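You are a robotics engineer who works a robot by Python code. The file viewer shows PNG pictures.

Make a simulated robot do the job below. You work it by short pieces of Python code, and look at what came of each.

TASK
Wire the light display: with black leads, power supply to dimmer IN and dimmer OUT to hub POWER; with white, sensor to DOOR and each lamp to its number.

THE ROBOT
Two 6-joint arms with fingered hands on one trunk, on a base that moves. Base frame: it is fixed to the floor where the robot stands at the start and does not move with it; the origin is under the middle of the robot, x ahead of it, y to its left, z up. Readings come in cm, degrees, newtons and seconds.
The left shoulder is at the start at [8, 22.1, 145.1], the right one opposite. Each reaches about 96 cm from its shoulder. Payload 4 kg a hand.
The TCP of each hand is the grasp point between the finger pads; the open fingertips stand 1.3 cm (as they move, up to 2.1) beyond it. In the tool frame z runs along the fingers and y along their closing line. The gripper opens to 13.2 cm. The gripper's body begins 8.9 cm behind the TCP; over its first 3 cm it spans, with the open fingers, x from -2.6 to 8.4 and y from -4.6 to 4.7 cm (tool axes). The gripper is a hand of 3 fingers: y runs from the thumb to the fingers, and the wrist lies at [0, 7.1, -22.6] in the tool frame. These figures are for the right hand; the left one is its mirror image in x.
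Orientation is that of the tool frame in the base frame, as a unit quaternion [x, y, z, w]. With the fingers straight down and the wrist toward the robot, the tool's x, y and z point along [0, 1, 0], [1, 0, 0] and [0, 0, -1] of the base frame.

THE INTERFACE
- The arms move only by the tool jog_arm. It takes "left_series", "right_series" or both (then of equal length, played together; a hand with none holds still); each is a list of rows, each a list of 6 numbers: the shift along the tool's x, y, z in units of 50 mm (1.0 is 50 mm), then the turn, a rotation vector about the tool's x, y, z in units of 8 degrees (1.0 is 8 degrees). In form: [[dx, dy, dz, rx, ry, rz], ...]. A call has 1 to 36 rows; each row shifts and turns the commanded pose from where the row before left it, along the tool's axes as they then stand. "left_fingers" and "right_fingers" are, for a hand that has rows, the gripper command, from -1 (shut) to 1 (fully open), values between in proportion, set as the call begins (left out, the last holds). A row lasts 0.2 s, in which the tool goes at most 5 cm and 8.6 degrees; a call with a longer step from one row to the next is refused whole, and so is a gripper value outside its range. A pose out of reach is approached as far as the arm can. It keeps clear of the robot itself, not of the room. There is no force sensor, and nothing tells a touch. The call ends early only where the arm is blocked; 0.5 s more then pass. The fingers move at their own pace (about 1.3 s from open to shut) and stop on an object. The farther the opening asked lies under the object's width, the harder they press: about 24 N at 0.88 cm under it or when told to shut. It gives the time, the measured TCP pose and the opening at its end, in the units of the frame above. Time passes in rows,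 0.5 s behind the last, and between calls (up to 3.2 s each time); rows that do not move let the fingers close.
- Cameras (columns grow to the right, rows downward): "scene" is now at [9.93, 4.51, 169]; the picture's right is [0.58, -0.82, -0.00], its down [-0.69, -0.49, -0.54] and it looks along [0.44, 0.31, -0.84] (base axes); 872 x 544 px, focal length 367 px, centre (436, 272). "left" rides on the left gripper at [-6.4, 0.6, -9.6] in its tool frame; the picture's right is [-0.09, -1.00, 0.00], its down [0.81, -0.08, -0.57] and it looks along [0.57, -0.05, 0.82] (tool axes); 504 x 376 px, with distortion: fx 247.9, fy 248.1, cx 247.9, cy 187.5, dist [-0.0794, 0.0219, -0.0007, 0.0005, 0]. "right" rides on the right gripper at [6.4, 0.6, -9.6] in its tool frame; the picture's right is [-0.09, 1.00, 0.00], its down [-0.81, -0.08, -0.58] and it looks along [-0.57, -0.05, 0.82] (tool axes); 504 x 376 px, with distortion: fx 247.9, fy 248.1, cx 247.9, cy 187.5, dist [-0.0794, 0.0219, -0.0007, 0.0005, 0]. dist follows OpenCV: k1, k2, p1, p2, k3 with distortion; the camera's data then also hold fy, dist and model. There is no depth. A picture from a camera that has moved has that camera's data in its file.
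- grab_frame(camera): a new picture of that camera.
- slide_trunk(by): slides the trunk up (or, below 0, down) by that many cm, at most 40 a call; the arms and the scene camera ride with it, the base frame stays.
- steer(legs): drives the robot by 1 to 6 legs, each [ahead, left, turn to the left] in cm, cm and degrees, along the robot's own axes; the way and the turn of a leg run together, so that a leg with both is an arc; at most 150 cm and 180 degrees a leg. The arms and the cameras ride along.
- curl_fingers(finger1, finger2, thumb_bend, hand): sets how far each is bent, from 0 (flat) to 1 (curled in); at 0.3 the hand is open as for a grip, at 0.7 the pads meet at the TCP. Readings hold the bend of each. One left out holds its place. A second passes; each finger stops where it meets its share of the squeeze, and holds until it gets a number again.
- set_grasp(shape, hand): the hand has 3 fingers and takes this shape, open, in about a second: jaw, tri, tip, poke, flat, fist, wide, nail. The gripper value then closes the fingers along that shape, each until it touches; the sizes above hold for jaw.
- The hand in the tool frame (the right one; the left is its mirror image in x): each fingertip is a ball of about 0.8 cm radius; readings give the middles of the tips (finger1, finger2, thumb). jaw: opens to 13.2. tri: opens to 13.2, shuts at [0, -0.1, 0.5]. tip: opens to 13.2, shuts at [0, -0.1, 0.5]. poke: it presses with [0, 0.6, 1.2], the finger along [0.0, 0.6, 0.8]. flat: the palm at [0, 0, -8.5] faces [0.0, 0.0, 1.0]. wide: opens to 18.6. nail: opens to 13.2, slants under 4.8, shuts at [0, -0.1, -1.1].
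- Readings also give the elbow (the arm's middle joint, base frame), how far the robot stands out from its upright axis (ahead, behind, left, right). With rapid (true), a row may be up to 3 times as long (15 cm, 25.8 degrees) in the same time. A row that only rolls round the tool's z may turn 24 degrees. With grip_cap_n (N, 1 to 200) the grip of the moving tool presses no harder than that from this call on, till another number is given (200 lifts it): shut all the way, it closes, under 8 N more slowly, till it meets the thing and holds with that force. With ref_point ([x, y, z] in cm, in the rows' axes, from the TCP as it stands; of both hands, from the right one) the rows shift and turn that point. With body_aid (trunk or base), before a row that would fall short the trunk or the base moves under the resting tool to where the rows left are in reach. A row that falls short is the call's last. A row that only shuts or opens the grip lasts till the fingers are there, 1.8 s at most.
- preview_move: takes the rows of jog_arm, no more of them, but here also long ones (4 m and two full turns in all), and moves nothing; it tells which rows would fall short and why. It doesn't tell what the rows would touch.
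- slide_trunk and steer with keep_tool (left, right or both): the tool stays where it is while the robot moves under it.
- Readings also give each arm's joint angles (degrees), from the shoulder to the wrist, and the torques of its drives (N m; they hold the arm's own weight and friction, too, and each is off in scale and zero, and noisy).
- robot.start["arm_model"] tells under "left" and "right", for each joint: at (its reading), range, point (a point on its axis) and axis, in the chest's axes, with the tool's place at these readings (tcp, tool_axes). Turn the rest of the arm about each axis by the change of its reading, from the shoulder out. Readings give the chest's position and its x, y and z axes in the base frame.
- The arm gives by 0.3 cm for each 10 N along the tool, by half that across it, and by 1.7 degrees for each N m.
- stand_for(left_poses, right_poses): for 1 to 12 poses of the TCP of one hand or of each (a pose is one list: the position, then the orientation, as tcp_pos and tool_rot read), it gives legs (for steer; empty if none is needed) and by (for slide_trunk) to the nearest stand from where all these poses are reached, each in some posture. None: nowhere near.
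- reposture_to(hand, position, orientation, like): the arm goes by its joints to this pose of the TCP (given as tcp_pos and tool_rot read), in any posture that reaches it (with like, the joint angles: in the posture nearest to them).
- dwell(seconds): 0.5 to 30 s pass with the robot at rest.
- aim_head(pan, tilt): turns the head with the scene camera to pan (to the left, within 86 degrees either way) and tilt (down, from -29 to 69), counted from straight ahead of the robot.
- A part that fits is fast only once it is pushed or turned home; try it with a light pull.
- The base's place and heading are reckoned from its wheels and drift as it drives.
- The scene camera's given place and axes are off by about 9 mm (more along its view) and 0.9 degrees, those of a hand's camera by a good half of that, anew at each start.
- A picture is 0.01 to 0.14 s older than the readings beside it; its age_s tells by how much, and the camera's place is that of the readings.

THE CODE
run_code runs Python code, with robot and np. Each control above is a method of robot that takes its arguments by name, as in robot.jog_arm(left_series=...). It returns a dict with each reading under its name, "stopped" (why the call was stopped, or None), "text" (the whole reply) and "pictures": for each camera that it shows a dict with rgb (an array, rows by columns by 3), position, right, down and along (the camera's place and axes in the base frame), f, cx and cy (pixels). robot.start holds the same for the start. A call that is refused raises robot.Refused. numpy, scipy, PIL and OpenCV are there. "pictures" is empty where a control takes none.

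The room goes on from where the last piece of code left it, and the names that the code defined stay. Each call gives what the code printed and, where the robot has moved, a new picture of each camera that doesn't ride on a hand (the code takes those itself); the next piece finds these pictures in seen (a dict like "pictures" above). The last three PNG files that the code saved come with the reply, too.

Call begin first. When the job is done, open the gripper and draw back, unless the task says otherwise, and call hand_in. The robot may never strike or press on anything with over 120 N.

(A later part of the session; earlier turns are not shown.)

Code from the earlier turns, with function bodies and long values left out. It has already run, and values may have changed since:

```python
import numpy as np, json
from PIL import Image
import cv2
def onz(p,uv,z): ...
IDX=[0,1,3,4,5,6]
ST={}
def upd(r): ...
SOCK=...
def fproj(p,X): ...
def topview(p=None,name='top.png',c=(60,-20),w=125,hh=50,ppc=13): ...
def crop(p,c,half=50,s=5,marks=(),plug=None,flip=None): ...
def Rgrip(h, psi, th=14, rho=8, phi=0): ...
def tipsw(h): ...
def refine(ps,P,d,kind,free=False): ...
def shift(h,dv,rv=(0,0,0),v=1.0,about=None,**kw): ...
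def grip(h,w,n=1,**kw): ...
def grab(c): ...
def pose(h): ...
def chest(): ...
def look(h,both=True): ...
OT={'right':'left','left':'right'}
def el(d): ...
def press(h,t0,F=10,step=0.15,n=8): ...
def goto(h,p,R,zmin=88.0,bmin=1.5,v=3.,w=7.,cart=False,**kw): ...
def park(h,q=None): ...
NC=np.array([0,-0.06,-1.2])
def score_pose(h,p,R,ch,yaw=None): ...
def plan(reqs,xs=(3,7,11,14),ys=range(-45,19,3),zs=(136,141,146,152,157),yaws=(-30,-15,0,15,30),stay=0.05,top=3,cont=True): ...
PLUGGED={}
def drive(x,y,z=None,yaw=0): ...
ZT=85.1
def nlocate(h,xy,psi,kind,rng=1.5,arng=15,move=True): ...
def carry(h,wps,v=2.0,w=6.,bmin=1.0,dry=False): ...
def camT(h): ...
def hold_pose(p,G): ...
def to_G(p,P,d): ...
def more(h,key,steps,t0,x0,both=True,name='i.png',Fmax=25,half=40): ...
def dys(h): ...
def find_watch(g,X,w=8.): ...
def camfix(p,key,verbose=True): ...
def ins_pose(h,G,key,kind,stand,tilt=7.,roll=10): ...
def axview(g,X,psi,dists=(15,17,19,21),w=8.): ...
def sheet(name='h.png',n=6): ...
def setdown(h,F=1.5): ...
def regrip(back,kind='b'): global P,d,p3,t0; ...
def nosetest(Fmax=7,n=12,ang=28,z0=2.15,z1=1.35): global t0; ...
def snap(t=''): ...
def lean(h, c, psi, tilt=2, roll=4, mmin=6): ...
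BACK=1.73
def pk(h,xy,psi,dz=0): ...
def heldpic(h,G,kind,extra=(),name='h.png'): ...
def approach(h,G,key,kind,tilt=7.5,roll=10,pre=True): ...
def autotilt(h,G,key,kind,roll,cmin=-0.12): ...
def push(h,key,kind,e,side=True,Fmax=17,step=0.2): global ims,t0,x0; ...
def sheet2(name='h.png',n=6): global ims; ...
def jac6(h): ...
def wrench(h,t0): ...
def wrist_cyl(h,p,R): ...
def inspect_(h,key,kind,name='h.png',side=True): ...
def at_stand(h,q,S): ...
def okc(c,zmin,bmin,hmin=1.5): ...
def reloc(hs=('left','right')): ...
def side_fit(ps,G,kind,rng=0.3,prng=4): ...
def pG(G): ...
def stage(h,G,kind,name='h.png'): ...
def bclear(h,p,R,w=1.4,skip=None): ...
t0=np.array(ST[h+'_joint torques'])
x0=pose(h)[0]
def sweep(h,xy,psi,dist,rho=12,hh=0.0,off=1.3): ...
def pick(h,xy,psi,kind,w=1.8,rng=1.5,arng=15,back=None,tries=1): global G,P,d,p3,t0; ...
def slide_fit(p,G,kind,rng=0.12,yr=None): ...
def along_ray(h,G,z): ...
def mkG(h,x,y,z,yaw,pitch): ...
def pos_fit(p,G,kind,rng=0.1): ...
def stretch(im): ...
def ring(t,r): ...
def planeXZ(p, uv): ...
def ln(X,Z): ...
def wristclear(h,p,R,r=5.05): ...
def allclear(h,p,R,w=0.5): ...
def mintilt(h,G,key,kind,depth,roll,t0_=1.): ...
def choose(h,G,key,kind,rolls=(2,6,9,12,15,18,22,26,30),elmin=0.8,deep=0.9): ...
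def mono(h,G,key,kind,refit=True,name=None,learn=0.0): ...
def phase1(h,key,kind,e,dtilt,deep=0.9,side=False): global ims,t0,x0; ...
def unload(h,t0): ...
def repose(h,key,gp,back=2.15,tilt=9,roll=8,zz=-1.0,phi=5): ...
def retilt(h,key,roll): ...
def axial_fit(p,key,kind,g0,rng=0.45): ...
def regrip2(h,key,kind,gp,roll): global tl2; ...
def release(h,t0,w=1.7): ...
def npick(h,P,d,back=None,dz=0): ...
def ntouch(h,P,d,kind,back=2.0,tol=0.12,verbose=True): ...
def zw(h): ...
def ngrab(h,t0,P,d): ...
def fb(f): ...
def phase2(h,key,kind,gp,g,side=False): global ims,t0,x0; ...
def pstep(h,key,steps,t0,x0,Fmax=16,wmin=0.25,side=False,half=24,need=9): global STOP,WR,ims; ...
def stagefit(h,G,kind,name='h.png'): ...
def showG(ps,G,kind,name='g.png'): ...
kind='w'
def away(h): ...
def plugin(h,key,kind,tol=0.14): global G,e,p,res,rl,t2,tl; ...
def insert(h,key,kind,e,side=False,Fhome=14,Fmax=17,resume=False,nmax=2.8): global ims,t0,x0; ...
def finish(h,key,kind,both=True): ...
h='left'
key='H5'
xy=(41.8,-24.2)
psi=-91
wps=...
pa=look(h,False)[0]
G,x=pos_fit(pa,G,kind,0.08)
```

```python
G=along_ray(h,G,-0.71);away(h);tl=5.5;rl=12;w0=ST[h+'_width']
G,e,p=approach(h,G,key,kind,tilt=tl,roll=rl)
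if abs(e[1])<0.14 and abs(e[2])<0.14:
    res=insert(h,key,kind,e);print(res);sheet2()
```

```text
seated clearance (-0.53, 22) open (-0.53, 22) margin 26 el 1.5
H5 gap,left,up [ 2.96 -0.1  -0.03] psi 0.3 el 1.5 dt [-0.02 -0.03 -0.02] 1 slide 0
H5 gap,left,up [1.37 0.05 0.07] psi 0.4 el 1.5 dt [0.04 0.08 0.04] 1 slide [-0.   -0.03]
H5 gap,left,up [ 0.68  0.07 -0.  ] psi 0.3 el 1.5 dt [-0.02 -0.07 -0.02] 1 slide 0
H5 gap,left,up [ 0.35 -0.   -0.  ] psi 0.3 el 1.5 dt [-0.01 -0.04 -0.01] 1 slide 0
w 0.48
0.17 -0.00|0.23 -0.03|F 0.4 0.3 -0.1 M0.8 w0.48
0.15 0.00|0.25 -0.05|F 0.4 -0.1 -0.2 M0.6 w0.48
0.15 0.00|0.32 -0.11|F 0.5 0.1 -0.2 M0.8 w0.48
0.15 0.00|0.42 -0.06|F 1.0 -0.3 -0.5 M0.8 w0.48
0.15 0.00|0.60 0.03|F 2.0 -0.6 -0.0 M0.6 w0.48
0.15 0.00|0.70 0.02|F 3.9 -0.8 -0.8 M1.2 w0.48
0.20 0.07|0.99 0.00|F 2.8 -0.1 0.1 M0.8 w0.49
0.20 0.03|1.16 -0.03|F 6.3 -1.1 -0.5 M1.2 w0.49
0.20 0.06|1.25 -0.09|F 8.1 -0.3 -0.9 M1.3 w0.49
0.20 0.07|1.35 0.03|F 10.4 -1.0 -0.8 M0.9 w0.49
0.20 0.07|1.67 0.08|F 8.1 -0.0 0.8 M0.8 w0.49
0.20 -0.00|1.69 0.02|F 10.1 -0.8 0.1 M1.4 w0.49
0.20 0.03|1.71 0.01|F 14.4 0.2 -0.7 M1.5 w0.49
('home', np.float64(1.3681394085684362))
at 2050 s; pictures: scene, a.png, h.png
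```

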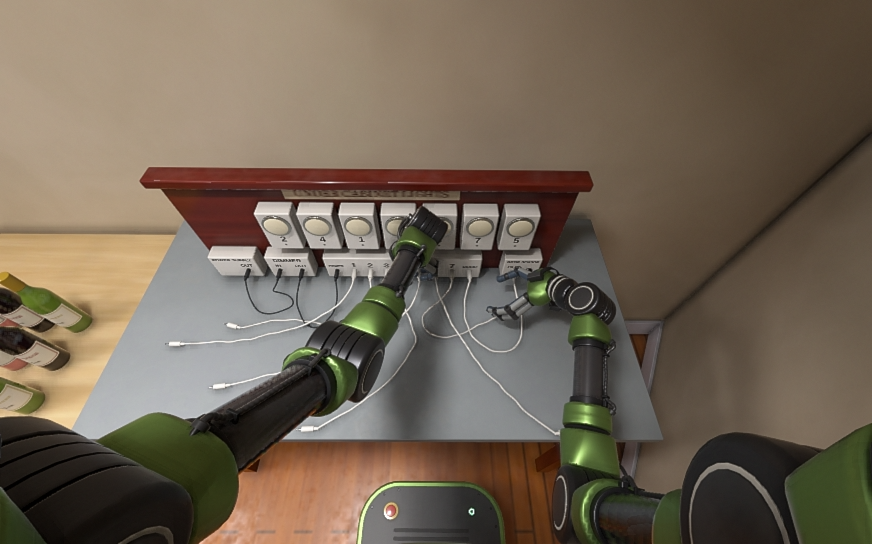

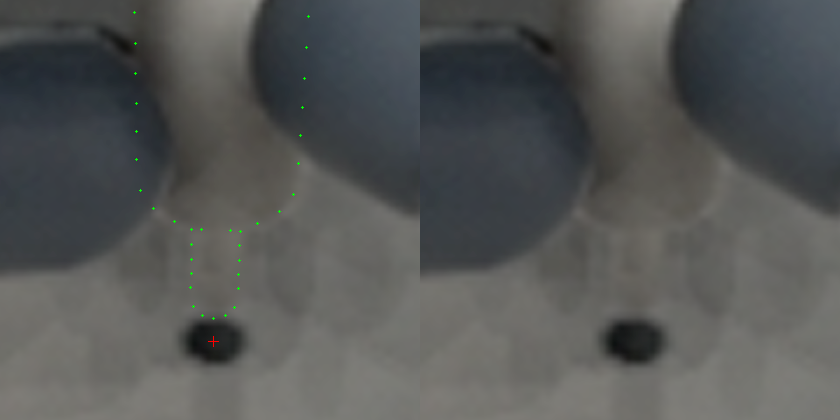

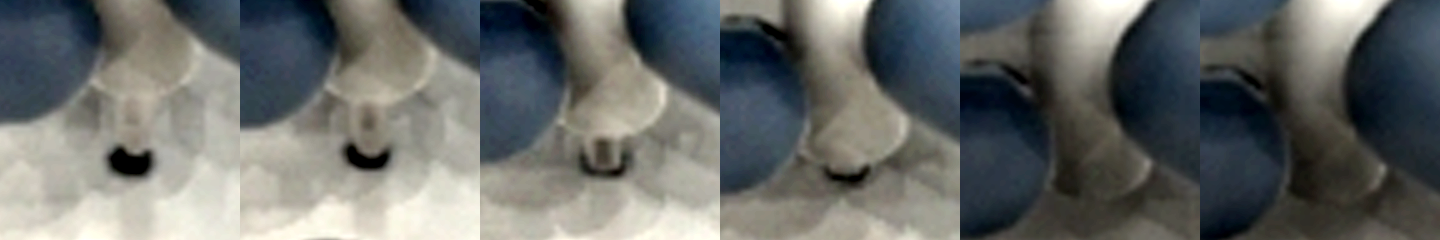

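```python
release(h,t0,w=1.35);PLUGGED[key]=1;inspect_(h,key,kind)
shift(h,(-4,0,4),v=3);park(OT[h]);park(h);upd(robot.dwell(seconds=.5));p=topview()
```

```text
unloaded [1.8 1.2 1.9]
at 2066 s; pictures: scene, h.png, top.png
```

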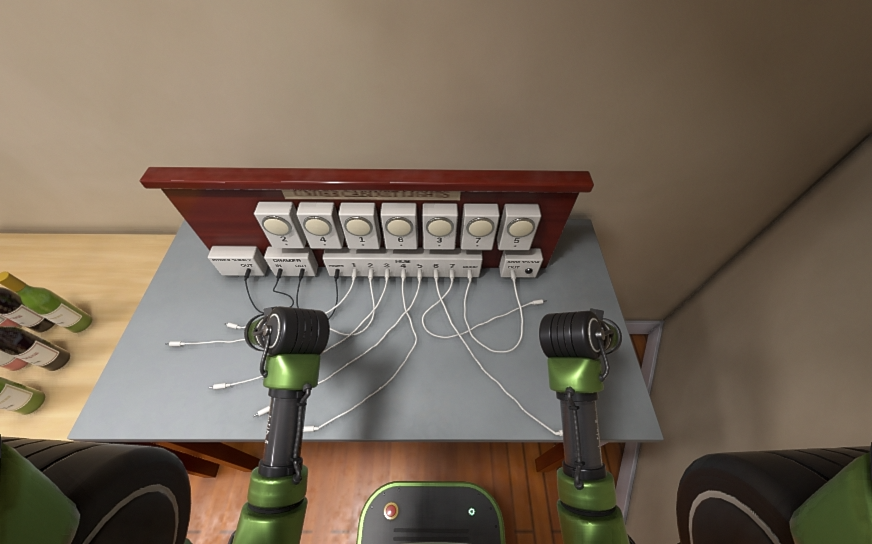

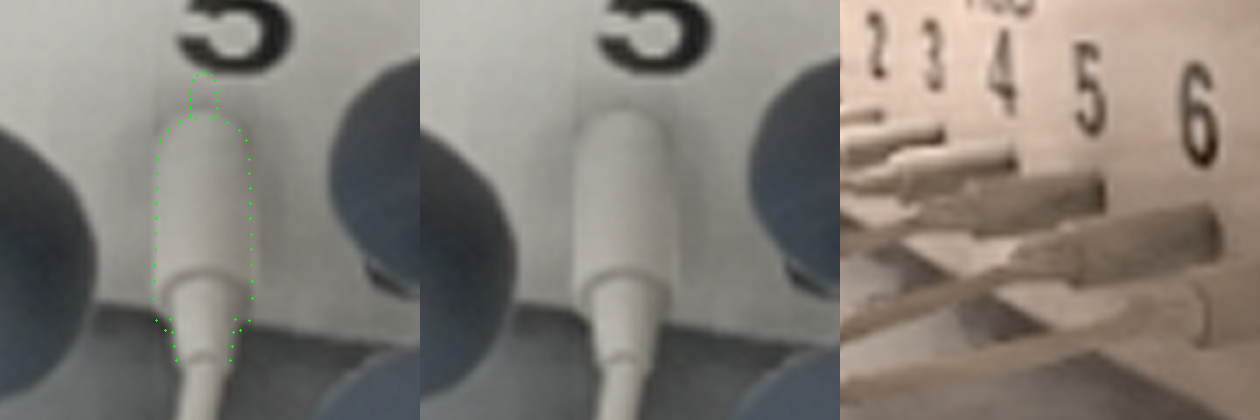

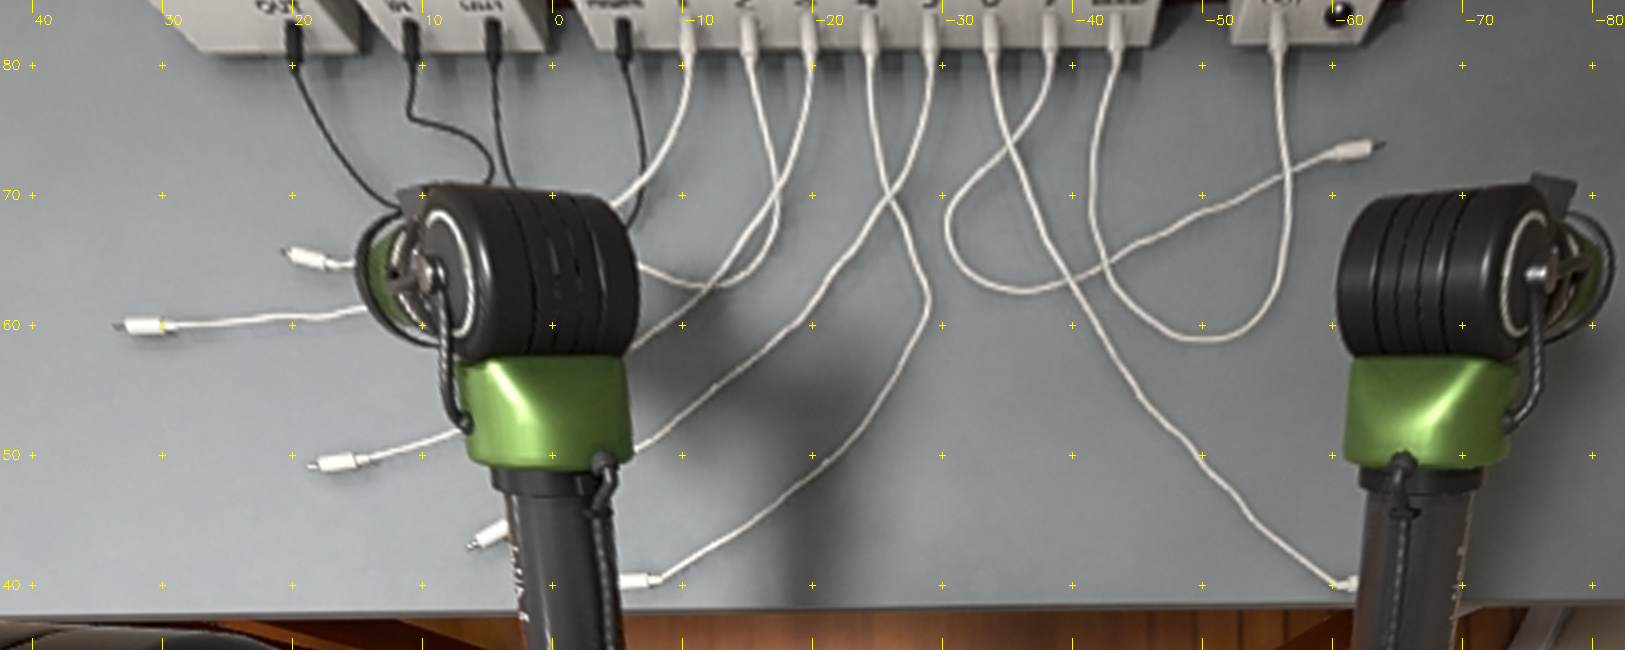

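```python
def lins(h,key,stand=0.,tilt=9,roll=10):
    G_=mkG(h,1.74,-0.28,-0.7,-6.3,2.8);return (h,)+tuple(ins_pose(h,G_,key,'w',stand,tilt,roll))
for h in ('left','right'):
    G_=mkG(h,1.74,-0.28,-0.7,-6.3,2.8)
    for r_ in (0,6,12,18,24,30):
        tl=mintilt(h,G_,'L6','w',0.3,r_);t2=mintilt(h,G_,'L6','w',0.8,r_);t3=mintilt(h,G_,'L6','w',1.4,r_)
        print(h,r_,tl,t2,t3,[t_ and round(el(ins_pose(h,G_,'L6','w',0,t_,r_)[1]@G_[1]),1) for t_ in (tl,t2)],allclear(h,*ins_pose(h,G_,'L6','w',-0.8,(t2 or 10)-1,r_)))
xy=(40.2,-62.6);psi=-80;key='L6'
for h in ('left','right'):
    rq=[pk(h,xy,psi),pk(h,xy,psi,4),lins(h,key,-1.4,13),lins(h,key,3,7)]
    print(h,plan(rq,yaws=(-30,-15,0,15),ys=range(-45,-10,3)))
```

```text
left 0 3.75 6.75 10.5 [0.9, 3.9] (-0.14, 16)
left 6 3.5 6.75 10.75 [0.0, 3.2] (-0.12, 16)
left 12 3.0 6.0 9.75 [-1.1, 1.8] (-0.14, 17)
left 18 3.25 6.5 10.5 [-1.5, 1.6] (-0.14, 17)
left 24 5.5 9.75 15.25 [-0.1, 3.7] (-0.11, 16)
left 30 8.25 12.75 None [1.5, 5.4] (-0.1, 16)
right 0 3.5 6.75 10.5 [0.7, 3.9] (-0.13, 16)
right 6 3.25 6.5 10.5 [-0.2, 3.0] (-0.14, 16)
right 12 3.0 6.0 9.5 [-1.1, 1.8] (-0.14, 17)
right 18 3.25 6.5 10.25 [-1.5, 1.6] (-0.14, 17)
right 24 6.0 10.25 15.5 [0.3, 4.2] (-0.1, 16)
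right 30 8.25 12.75 None [1.5, 5.4] (-0.1, 16)
[ 11.2   3.  -45.  146.  -30. ] [[-37, -5, 100, -34, -82, -108], [-37, -5, 107, -34, -87, -112], [32, 25, 85, -28, -93, -100], [32, 22, 91, -30, -101, -104]]
[ 11.2   3.  -45.  152.  -30. ] [[-37, -4, 89, -35, -73, -102], [-37, -5, 97, -34, -79, -106], [32, 24, 77, -28, -85, -95], [32, 20, 83, -29, -93, -99]]
[ 11.2   3.  -45.  157.  -30. ] [[-37, -2, 78, -37, -66, -97], [-37, -4, 87, -36, -72, -101], [32, 24, 69, -29, -77, -91], [32, 20, 76, -29, -85, -95]]
left (3, -45, 146, -30)
[ 16.  14. -12. 157.   0.] [[47, -1, 78, -33, -93, -60], [47, -3, 87, -34, -99, -64], [-13, 24, 68, -31, -84, -79], [-14, 20, 75, -31, -92, -83]]
[ 16.2  14.  -21.  157.   15. ] [[61, -14, 90, -33, -93, -59], [61, -16, 99, -33, -99, -63], [-6, 18, 77, -32, -91, -74], [-8, 15, 83, -31, -99, -77]]
[ 17.4  14.  -18.  157.   15. ] [[65, -11, 87, -34, -91, -63], [65, -13, 96, -34, -97, -66], [-3, 16, 79, -32, -90, -77], [-4, 13, 85, -31, -98, -80]]
right (14, -12, 157, 0)
at 2066 s; pictures: none, as the robot has not moved
```

```python
h='right';rq=[pk(h,xy,psi),pk(h,xy,psi,4),lins(h,key,-1.4,11,12),lins(h,key,3,5,12)]
for st_ in [(12.5,-33.3,146.5,0),(12.5,-33.3,152,0),(12.5,-33.3,157,0),(14,-25,157,0),(14,-20,152,0),(14,-20,157,0),(14,-14,157,0),(14,-14,152,0)]:
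    print(st_,[(round(s_[0]),None if s_[1] is None else np.round(s_[1][IDX]).astype(int).tolist()) for s_ in [score_pose(*r,st_[:3],st_[3]) for r in rq]])
```

```text
(12.5, -33.3, 146.5, 0) [(-10, [10, -19, 112, -20, -125, -33]), (-16, [10, -19, 118, -22, -131, -36]), (17, [-31, 44, 53, -30, -98, -67]), (8, [-32, 40, 60, -29, -107, -70])]
(12.5, -33.3, 152, 0) [(-1, [10, -18, 102, -19, -116, -30]), (-7, [10, -19, 109, -20, -122, -32]), (17, [-31, 45, 41, -30, -89, -62]), (16, [-32, 40, 51, -28, -99, -66])]
(12.5, -33.3, 157, 0) [(7, [10, -16, 91, -18, -108, -27]), (0, [10, -17, 100, -18, -115, -29]), (5, [-31, 53, 18, -31, -75, -54]), (16, [-32, 43, 38, -27, -90, -61])]
(14, -25, 157, 0) [(13, [28, -14, 90, -26, -102, -44]), (7, [28, -15, 98, -27, -108, -47]), (23, [-25, 34, 53, -30, -87, -67]), (20, [-26, 30, 61, -28, -95, -71])]
(14, -20, 152, 0) [(9, [37, -12, 97, -31, -106, -56]), (4, [37, -13, 104, -32, -111, -59]), (21, [-20, 29, 69, -30, -94, -77]), (13, [-21, 26, 75, -29, -102, -80])]
(14, -20, 157, 0) [(16, [37, -10, 86, -30, -99, -51]), (11, [37, -11, 95, -31, -104, -55]), (28, [-20, 30, 60, -30, -87, -73]), (20, [-21, 26, 67, -29, -95, -76])]
(14, -14, 157, 0) [(21, [45, -4, 80, -33, -94, -58]), (15, [45, -5, 89, -33, -100, -62]), (29, [-14, 26, 66, -29, -86, -79]), (21, [-15, 22, 72, -29, -94, -82])]
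(14, -14, 152, 0) [(13, [45, -6, 91, -33, -102, -63]), (8, [45, -7, 99, -34, -107, -67]), (22, [-14, 26, 74, -29, -93, -83]), (14, [-15, 23, 80, -29, -101, -86])]
at 2066 s; pictures: none, as the robot has not moved
```

```python
drive(14,-15,157,0);print(reloc());p=topview()
P,d,p2=nlocate(h,xy,psi,kind)
Image.fromarray(np.hstack([crop(p2,P-d,47,4,plug=(P,d,kind)),p2['rgb']])).save('h.png')
```

```text
chest [ 13.9 -14.8 157.1] 0.1
localize [ 0.003 -0.054 -0.019  0.167] n [2, 2] rms 0.09
[ 0.003 -0.054 -0.019  0.167]
plug [ 40.35 -63.95  85.66] psi -81.6 fit 39 clear (29.4, 14) margin 19
at 2074 s; pictures: scene, top.png, h.png
```

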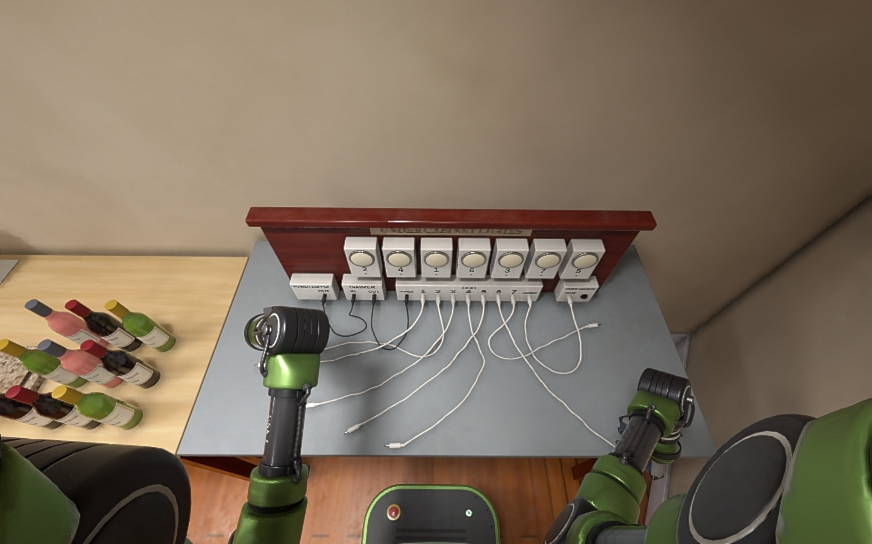

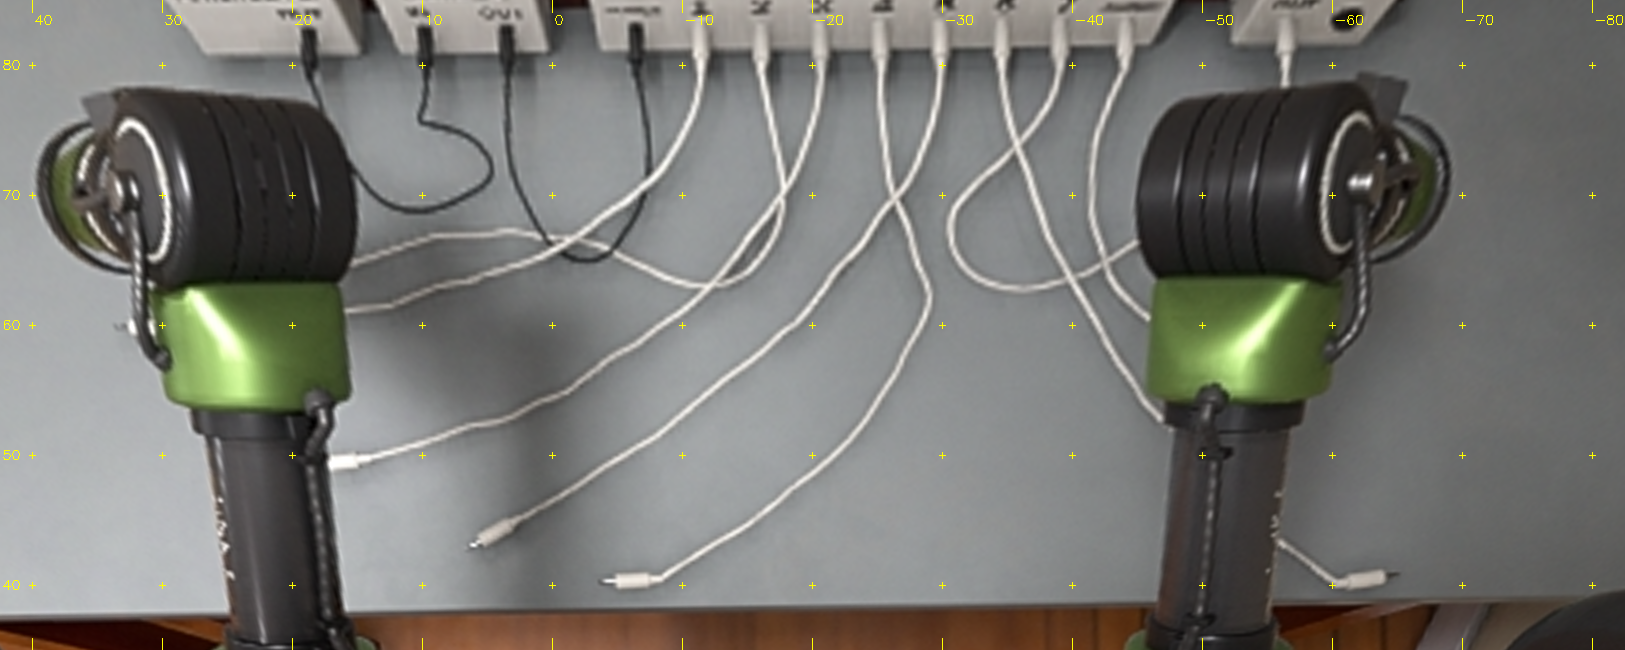

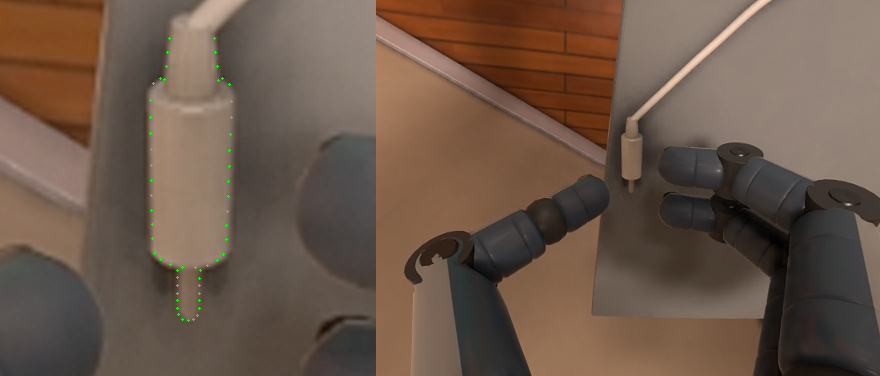

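```python
grip(h,1.7,6,grip_cap_n=5)
t0,p3,P,d=ntouch(h,P,d,kind,back=BACK,tol=0.09)
Image.fromarray(np.hstack([crop(p3,P-d,47,4,plug=(P,d,kind)),p3['rgb']])).save('h.png')
```

```text
touch F [ 1.  -0.1 -5.4] z [86.2  86.12 86.08] back 1.84 lat -0.07 dpsi 0.3 fit 34
touch F [ 0.7 -0.7 -4.5] z [85.97 85.89 85.9 ] back 1.82 lat -0.03 dpsi 0.3 fit 34
touch F [ 3.1  1.4 -5. ] z [85.99 85.91 85.83] back 1.89 lat 0.12 dpsi 0.3 fit 31
touch F [ 1.2 -0.  -4.7] z [86.19 86.11 85.96] back 1.53 lat -0.05 dpsi 0.4 fit 35
at 2091 s; pictures: scene, h.png
```

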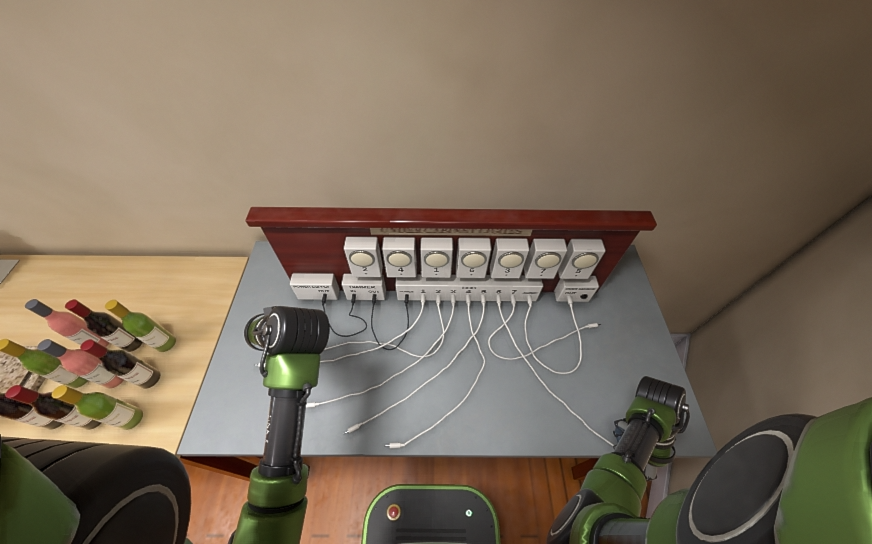

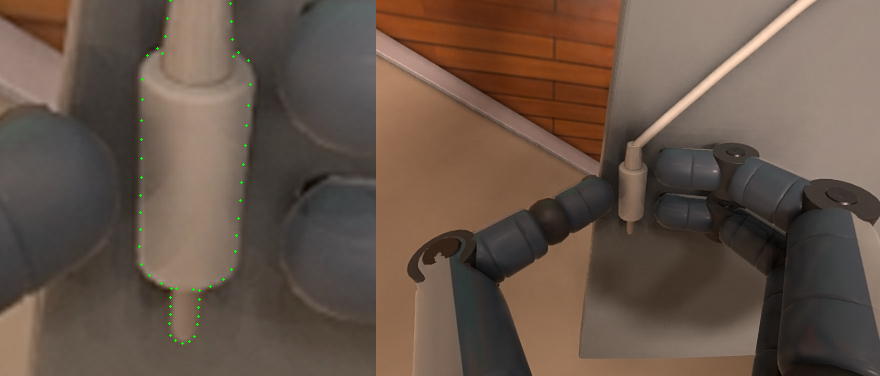

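```python
def retouch(h,P,d,kind,dv):
    shift(h,(0,0,0.8));shift(h,dv);t0=np.array(ST[h+'_joint torques']);shift(h,(0,0,-0.5));f=press(h,t0,3.5,0.12)
    p3=grab(h);c_=hold_pose(p3,(NC,np.array([1.,0,0])))[0];zp=c_[2]-0.4
    Pn,dn,sc_=refine([p3],onz(p3,fproj(p3,P)[0],zp),d,kind);v=Pn-c_;p3['back']=v@dn
    print('touch F',f.round(1),'z',tipsw(h)[:,2].round(2),'back %.2f lat %.2f'%(v@dn,v@np.cross([0,0,1],dn)));return t0,p3,Pn,dn
t0,p3,P,d=retouch(h,P,d,kind,-0.15*d)
if 1.6<p3['back']<1.85:
    G,ok=ngrab(h,t0,P,d);G=heldpic(h,G,kind,[crop(p3,P-d,50,4,plug=(P,d,kind))]);print(ok)
wps=[lean(h,(41.5,-61.5,91),-80),lean(h,(46,-56,96),-68),lean(h,(52,-46,101),-45),lean(h,(58,-35,104),-20),lean(h,(64,-26,105),0,tilt=5,roll=8)]
print(carry(h,wps,dry=True))
```

```text
touch F [ 1.1 -0.1 -3.7] z [86.12 86.04 85.91] back 1.73 lat -0.05
shut w 0.71 up w 0.71 dy 2.10 1.97
G [-1.73 -0.24 -0.88] yaw -7.4 pitch 2.8
True
(0, array([ -20.989,    6.276,    0.   ,  101.101,  -34.034, -106.775,  -78.587]), array([ 90.1,  13.8, -64.5, -17.8,  21.7]))
at 2100 s; pictures: scene, h.png
```

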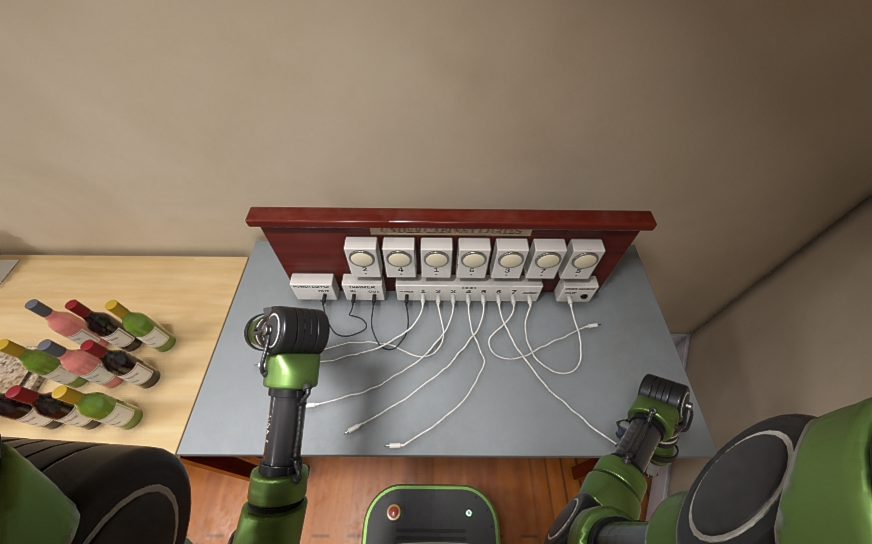

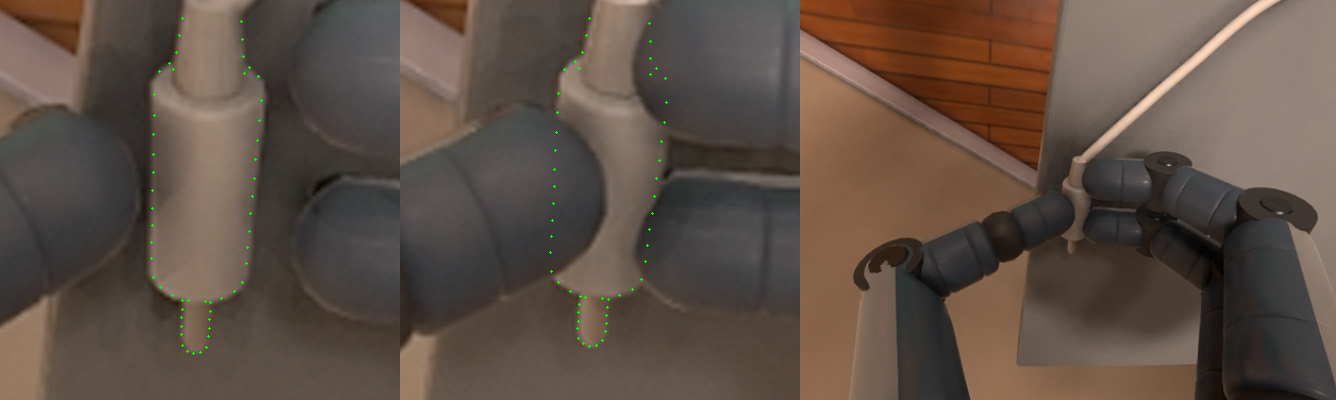

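```python
carry(h,wps);print(ST[h+'_width']);G=stage(h,G,kind,'s.png')
```

```text
0.7
watch (21, 75, -0.8, 0, 56) m 22 [101.9   5.  -19.2   9.6   2.3]
prior G [-1.76 -0.21 -0.85] yaw -7.4 pitch 2.8 | side G [-1.71 -0.2  -0.89] yaw -7.4 pitch 2.8 [-0.07 -0.03 -0.02] fit 10 w 0.7
at 2111 s; pictures: scene, s.png
```

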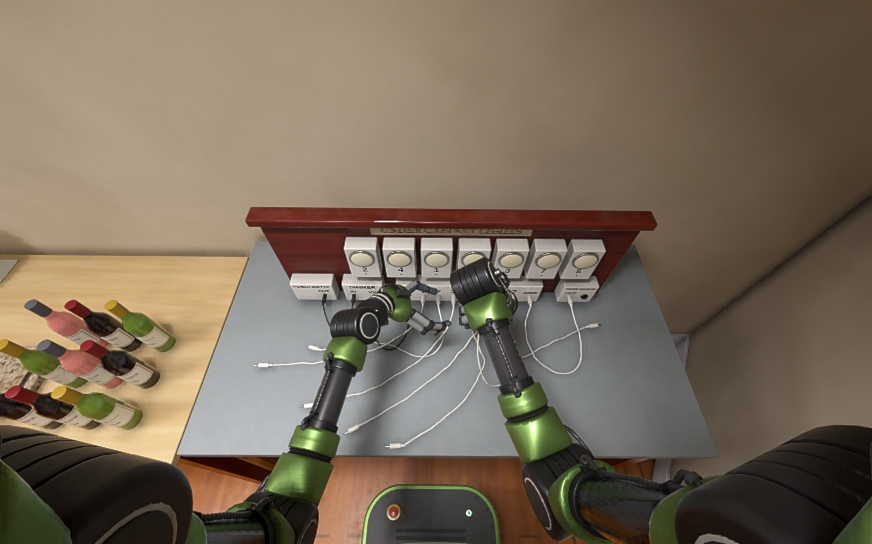

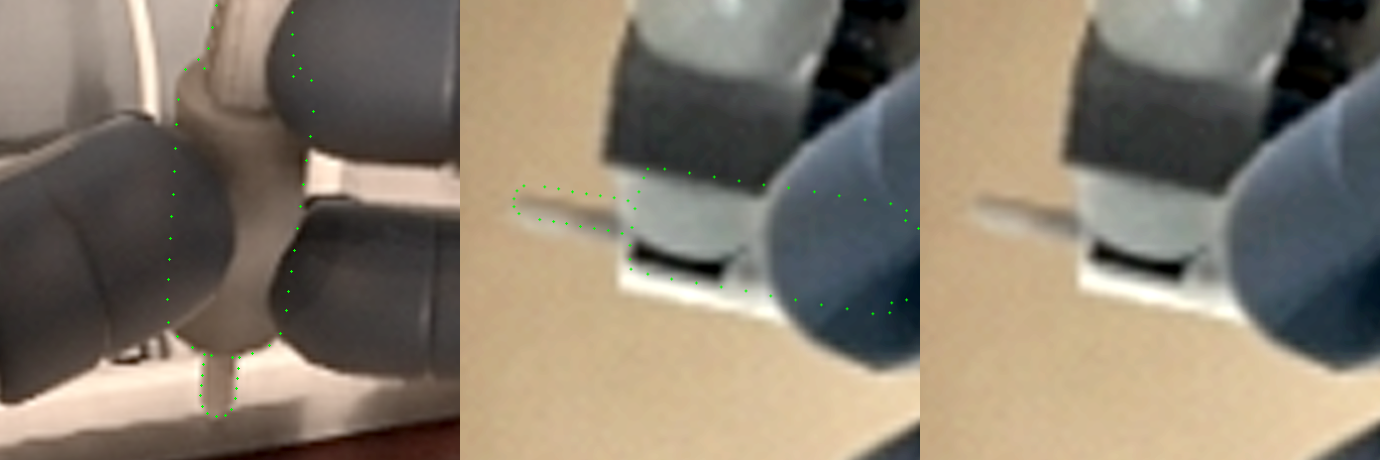

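```python
G=mkG(h,1.81,-0.2,-0.78,-7.0,1.8);pa=look(h,False)[0];G,x=pos_fit(pa,G,kind,0.06);print(pG(G));showG([pa,grab(OT[h])],G,kind)
away(h);tl,t2,rl=choose(h,G,key,kind,deep=0.8);w0=ST[h+'_width']
G,e,p=approach(h,G,key,kind,tilt=tl,roll=rl)
```

```text
G [-1.81 -0.2  -0.78] yaw -7.0 pitch 1.8
tilt in, deep, roll (4.25, 5.75, 12, 'el 0.9 -> 2.4 margin 21')
seated clearance (-0.92, 17) open (-0.92, 17) margin 26 el 0.9
L6 gap,left,up [ 3.05 -0.03  0.18] psi 0.1 el 1.0 dt [-0.01  0.12  0.03] 1 slide 0
L6 gap,left,up [ 1.39  0.02 -0.08] psi 0.1 el 0.9 dt [-0.   -0.13 -0.05] 1 slide [-0.02  0.01]
L6 gap,left,up [0.53 0.09 0.05] psi 0.1 el 1.0 dt [-0.04  0.   -0.05] 1 slide 0
L6 gap,left,up [ 0.35 -0.04 -0.04] psi 0.1 el 1.0 dt [0.01 0.   0.01] 1 slide 0
w 0.7
at 2119 s; pictures: scene, g.png, a.png
```

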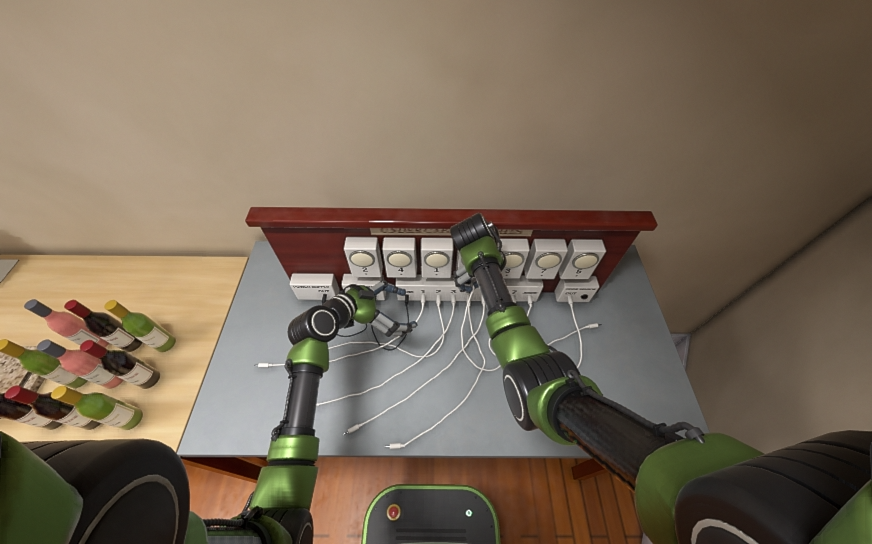

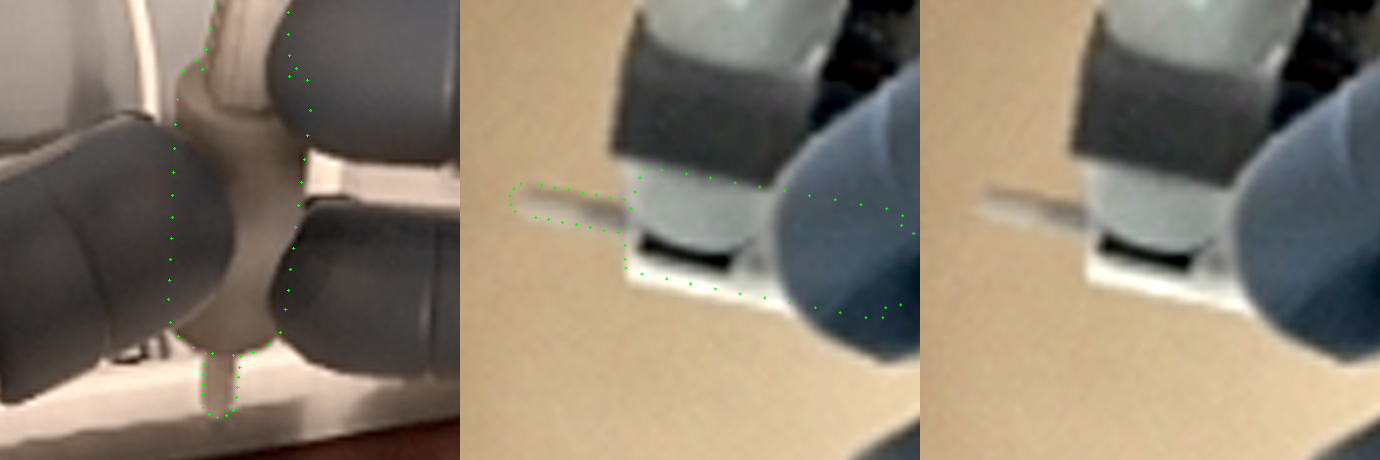

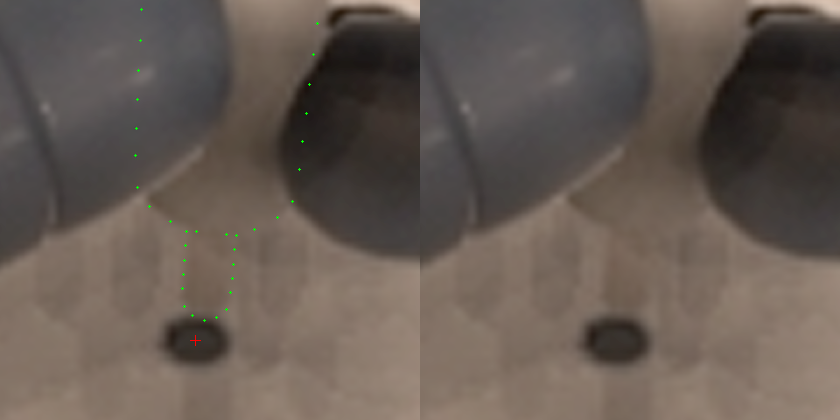

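```python
res=insert(h,key,kind,e,nmax=3.6);print(res,'el %.1f'%el(pose(h)[1]@G[1]),allclear(h,*pose(h)));sheet2()
pb=grab(OT[h]);Image.fromarray(crop(pb,SOCK[key]+[-2,0,6],110,3)[::-1,::-1]).save('a.png')
```

```text
0.17 -0.04|0.15 0.01|F 0.3 -0.0 -0.1 M0.9 w0.70
0.15 0.00|0.13 -0.10|F 0.5 -0.0 -0.4 M0.7 w0.70
0.15 0.00|0.46 -0.06|F 0.5 -0.0 -0.3 M0.8 w0.70
0.15 0.00|0.61 0.05|F -0.2 -0.2 -0.1 M1.3 w0.70
0.15 0.00|0.77 0.06|F 0.4 -1.3 1.7 M0.0 w0.64
0.20 0.00|0.83 0.11|F 2.2 -0.3 0.5 M1.1 w0.62
0.20 0.00|1.03 0.03|F 3.4 -0.6 0.9 M0.7 w0.62
0.20 -0.01|1.29 -0.11|F 3.2 -0.7 1.3 M0.9 w0.62
0.20 -0.02|1.39 -0.04|F 6.1 -0.5 -0.2 M0.7 w0.61
0.20 0.04|1.45 -0.05|F 8.5 -0.1 0.6 M0.6 w0.62
0.20 0.00|1.57 -0.07|F 10.3 0.1 0.6 M0.7 w0.62
0.20 0.01|1.70 -0.12|F 13.8 0.4 -1.9 M1.0 w0.62
0.20 0.12|2.12 0.00|F 12.2 -1.1 0.5 M0.1 w0.62
('part', np.float64(1.7628026479162622)) el 5.7 (-0.21, 17)
at 2131 s; pictures: scene, h.png, a.png
```

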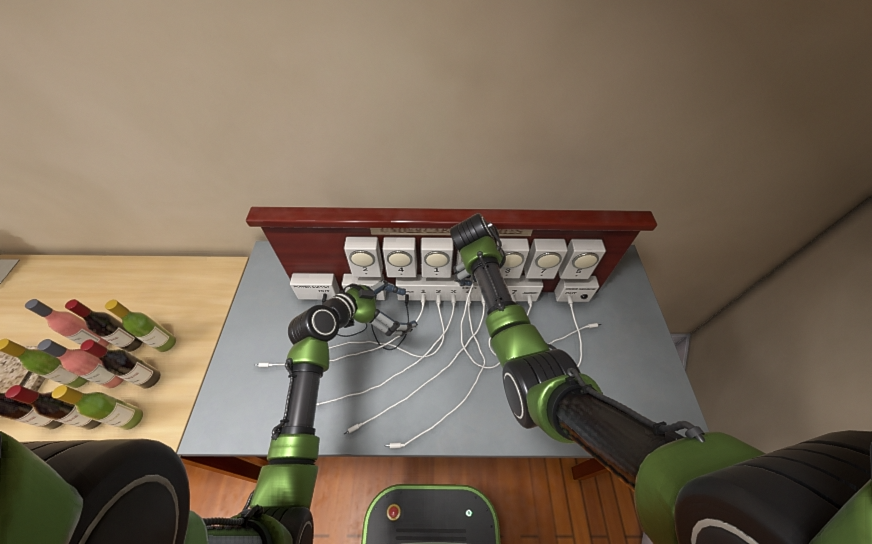

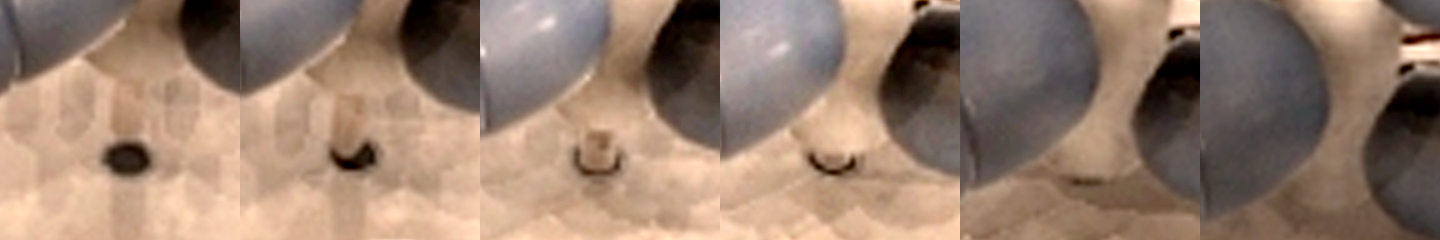

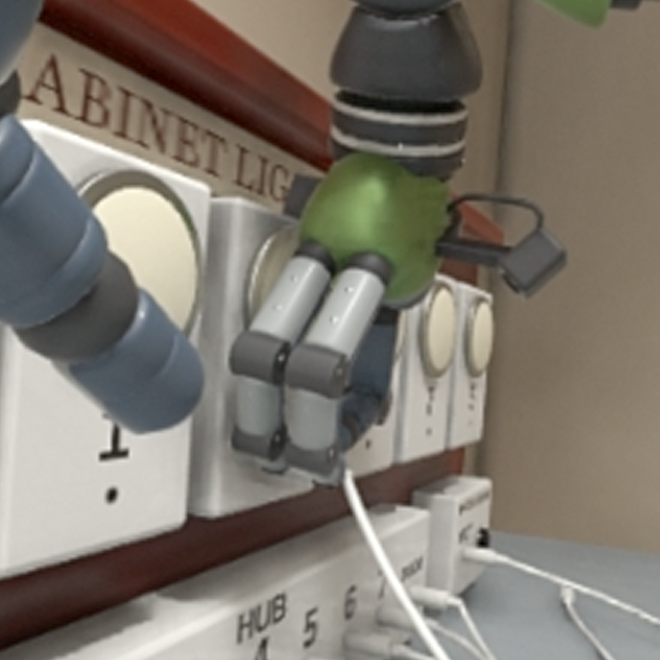

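```python
f=pstep(h,key,[(0.15,0,0.02)],t0,x0,Fmax=17)
def finish2(h,key,kind,w=1.7):
    release(h,t0,w);PLUGGED[key]=1;inspect_(h,key,kind)
    shift(h,(-4,0,4),v=3);park(OT[h]);park(h);upd(robot.dwell(seconds=.5));return topview()
p=finish2(h,key,kind)
```

```text
0.15 0.02|2.13 0.00|F 13.7 -0.2 0.3 M1.0 w0.62
unloaded [-0.1 -1.3  2.5]
at 2149 s; pictures: scene, h.png, top.png
```

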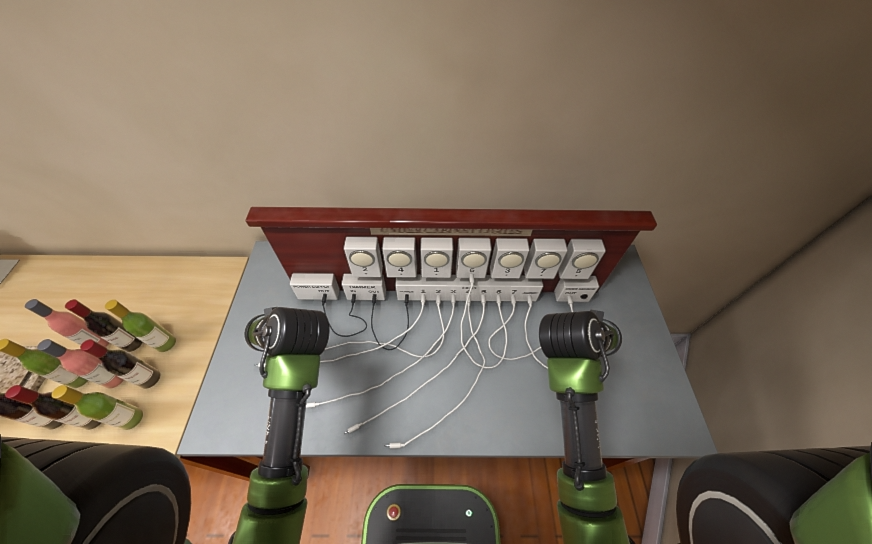

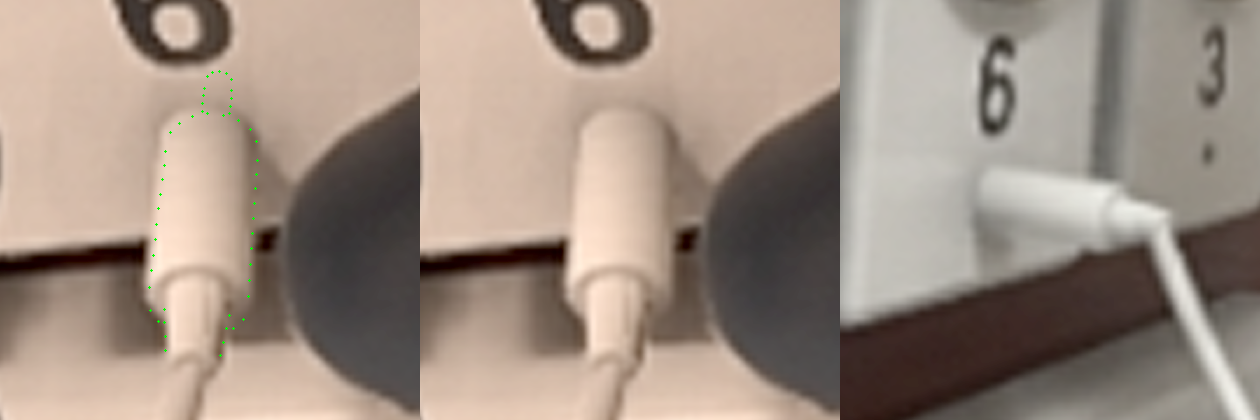

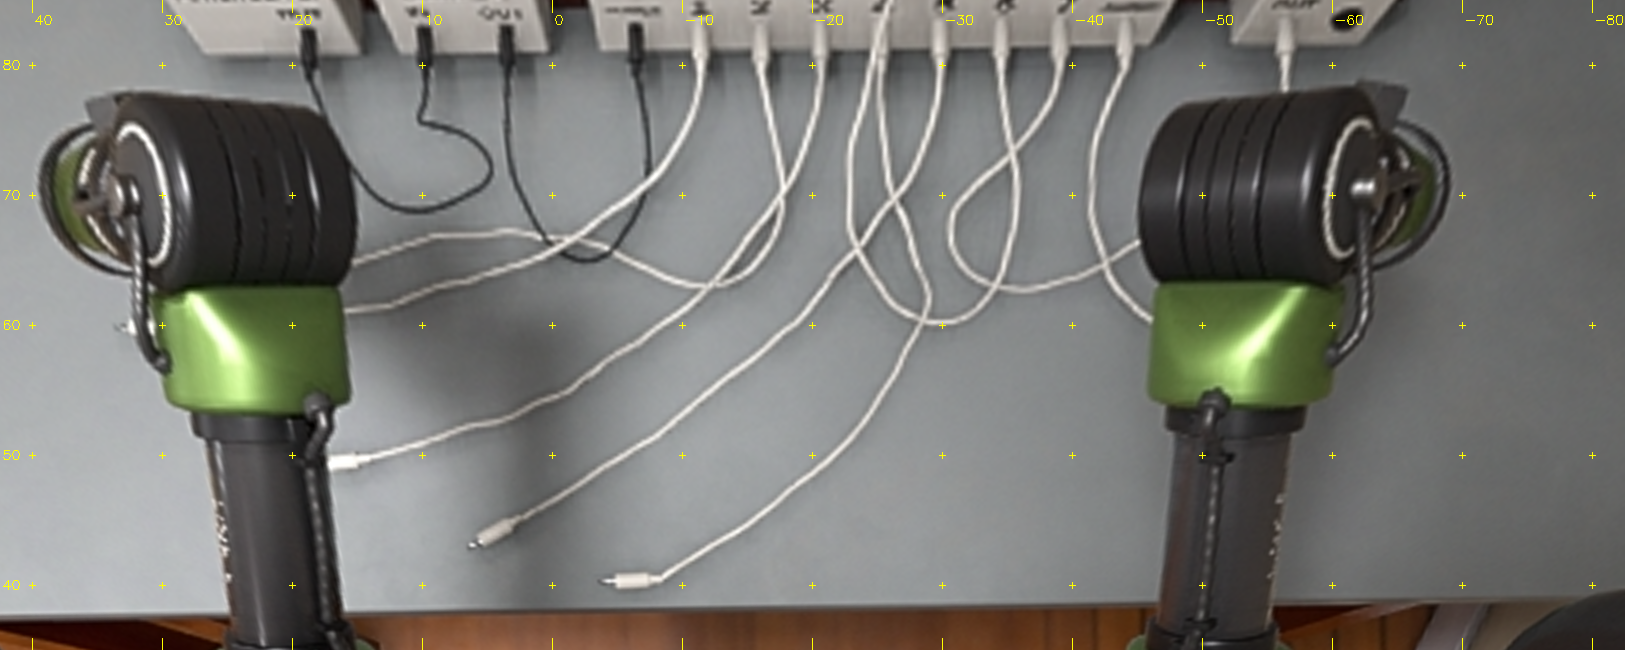

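```python
h='right';R=Rgrip(h,-85,0,4.5,0)
for xy_ in [(63.4,-38.6),(53,-38.6),(42,-37)]:
    s_=score_pose(h,np.array([*xy_,ZT+1.05])-R@NC,R,chest()[0]);print(round(s_[0]),np.round(s_[1][IDX]))
grip(h,2.1,5);goto(h,np.array([63.4,-38.6,ZT+1.05+5])-R@NC,R,zmin=87);upd(robot.dwell(seconds=.5))
pa=grab(h);Image.fromarray(cv2.resize(pa['rgb'],None,fx=2,fy=2)).save('h.png');topview(pa,'top.png',c=(66,-40),w=40,hh=26,ppc=25)
```

```text
9 [   1.   20.   50.   -4. -106.   -6.]
3 [   1.    1.   75.   -4. -112.   -7.]
3 [  -2.  -16.   92.   -2. -112.   -3.]
Traceback (most recent call last):
  File "code263", line 4, in <module>
    grip(h,2.1,5);goto(h,np.array([63.4,-38.6,ZT+1.05+5])-R@NC,R,zmin=87);upd(robot.dwell(seconds=.5))
                  ~~~~^^^^^^^^^^^^^^^^^^^^^^^^^^^^^^^^^^^^^^^^^^^^^^^^^^^
  File "code56", line 25, in goto
    if q is None or margin(h,q)<0: raise RuntimeError('no ik %s'%q)
                                   ^^^^^^^^^^^^^^^^^^^^^^^^^^^^^^^^
RuntimeError: no ik [   1.191   16.149    0.      64.614   -3.919 -116.238   -6.555]
at 2150 s; pictures: scene
```

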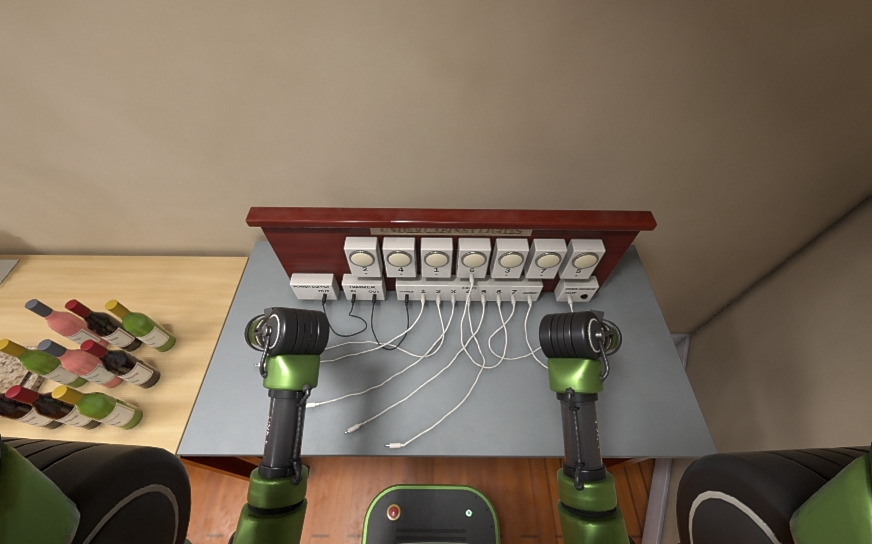

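```python
R2=Rgrip(h,-85,0,14,0)
goto(h,np.array([63.4,-38.6,ZT+1.05+4])-R2@NC,R2,zmin=87);upd(robot.dwell(seconds=.5))
pa=grab(h);Image.fromarray(cv2.resize(pa['rgb'],None,fx=2,fy=2)).save('h.png');topview(pa,'top.png',c=(66,-40),w=40,hh=26,ppc=25);print(tipsw(h).round(1))
```

```text
[[ 65.2 -37.   90.3]
 [ 65.3 -39.4  90.3]
 [ 61.6 -38.6  89.6]]
at 2154 s; pictures: scene, h.png, top.png
```

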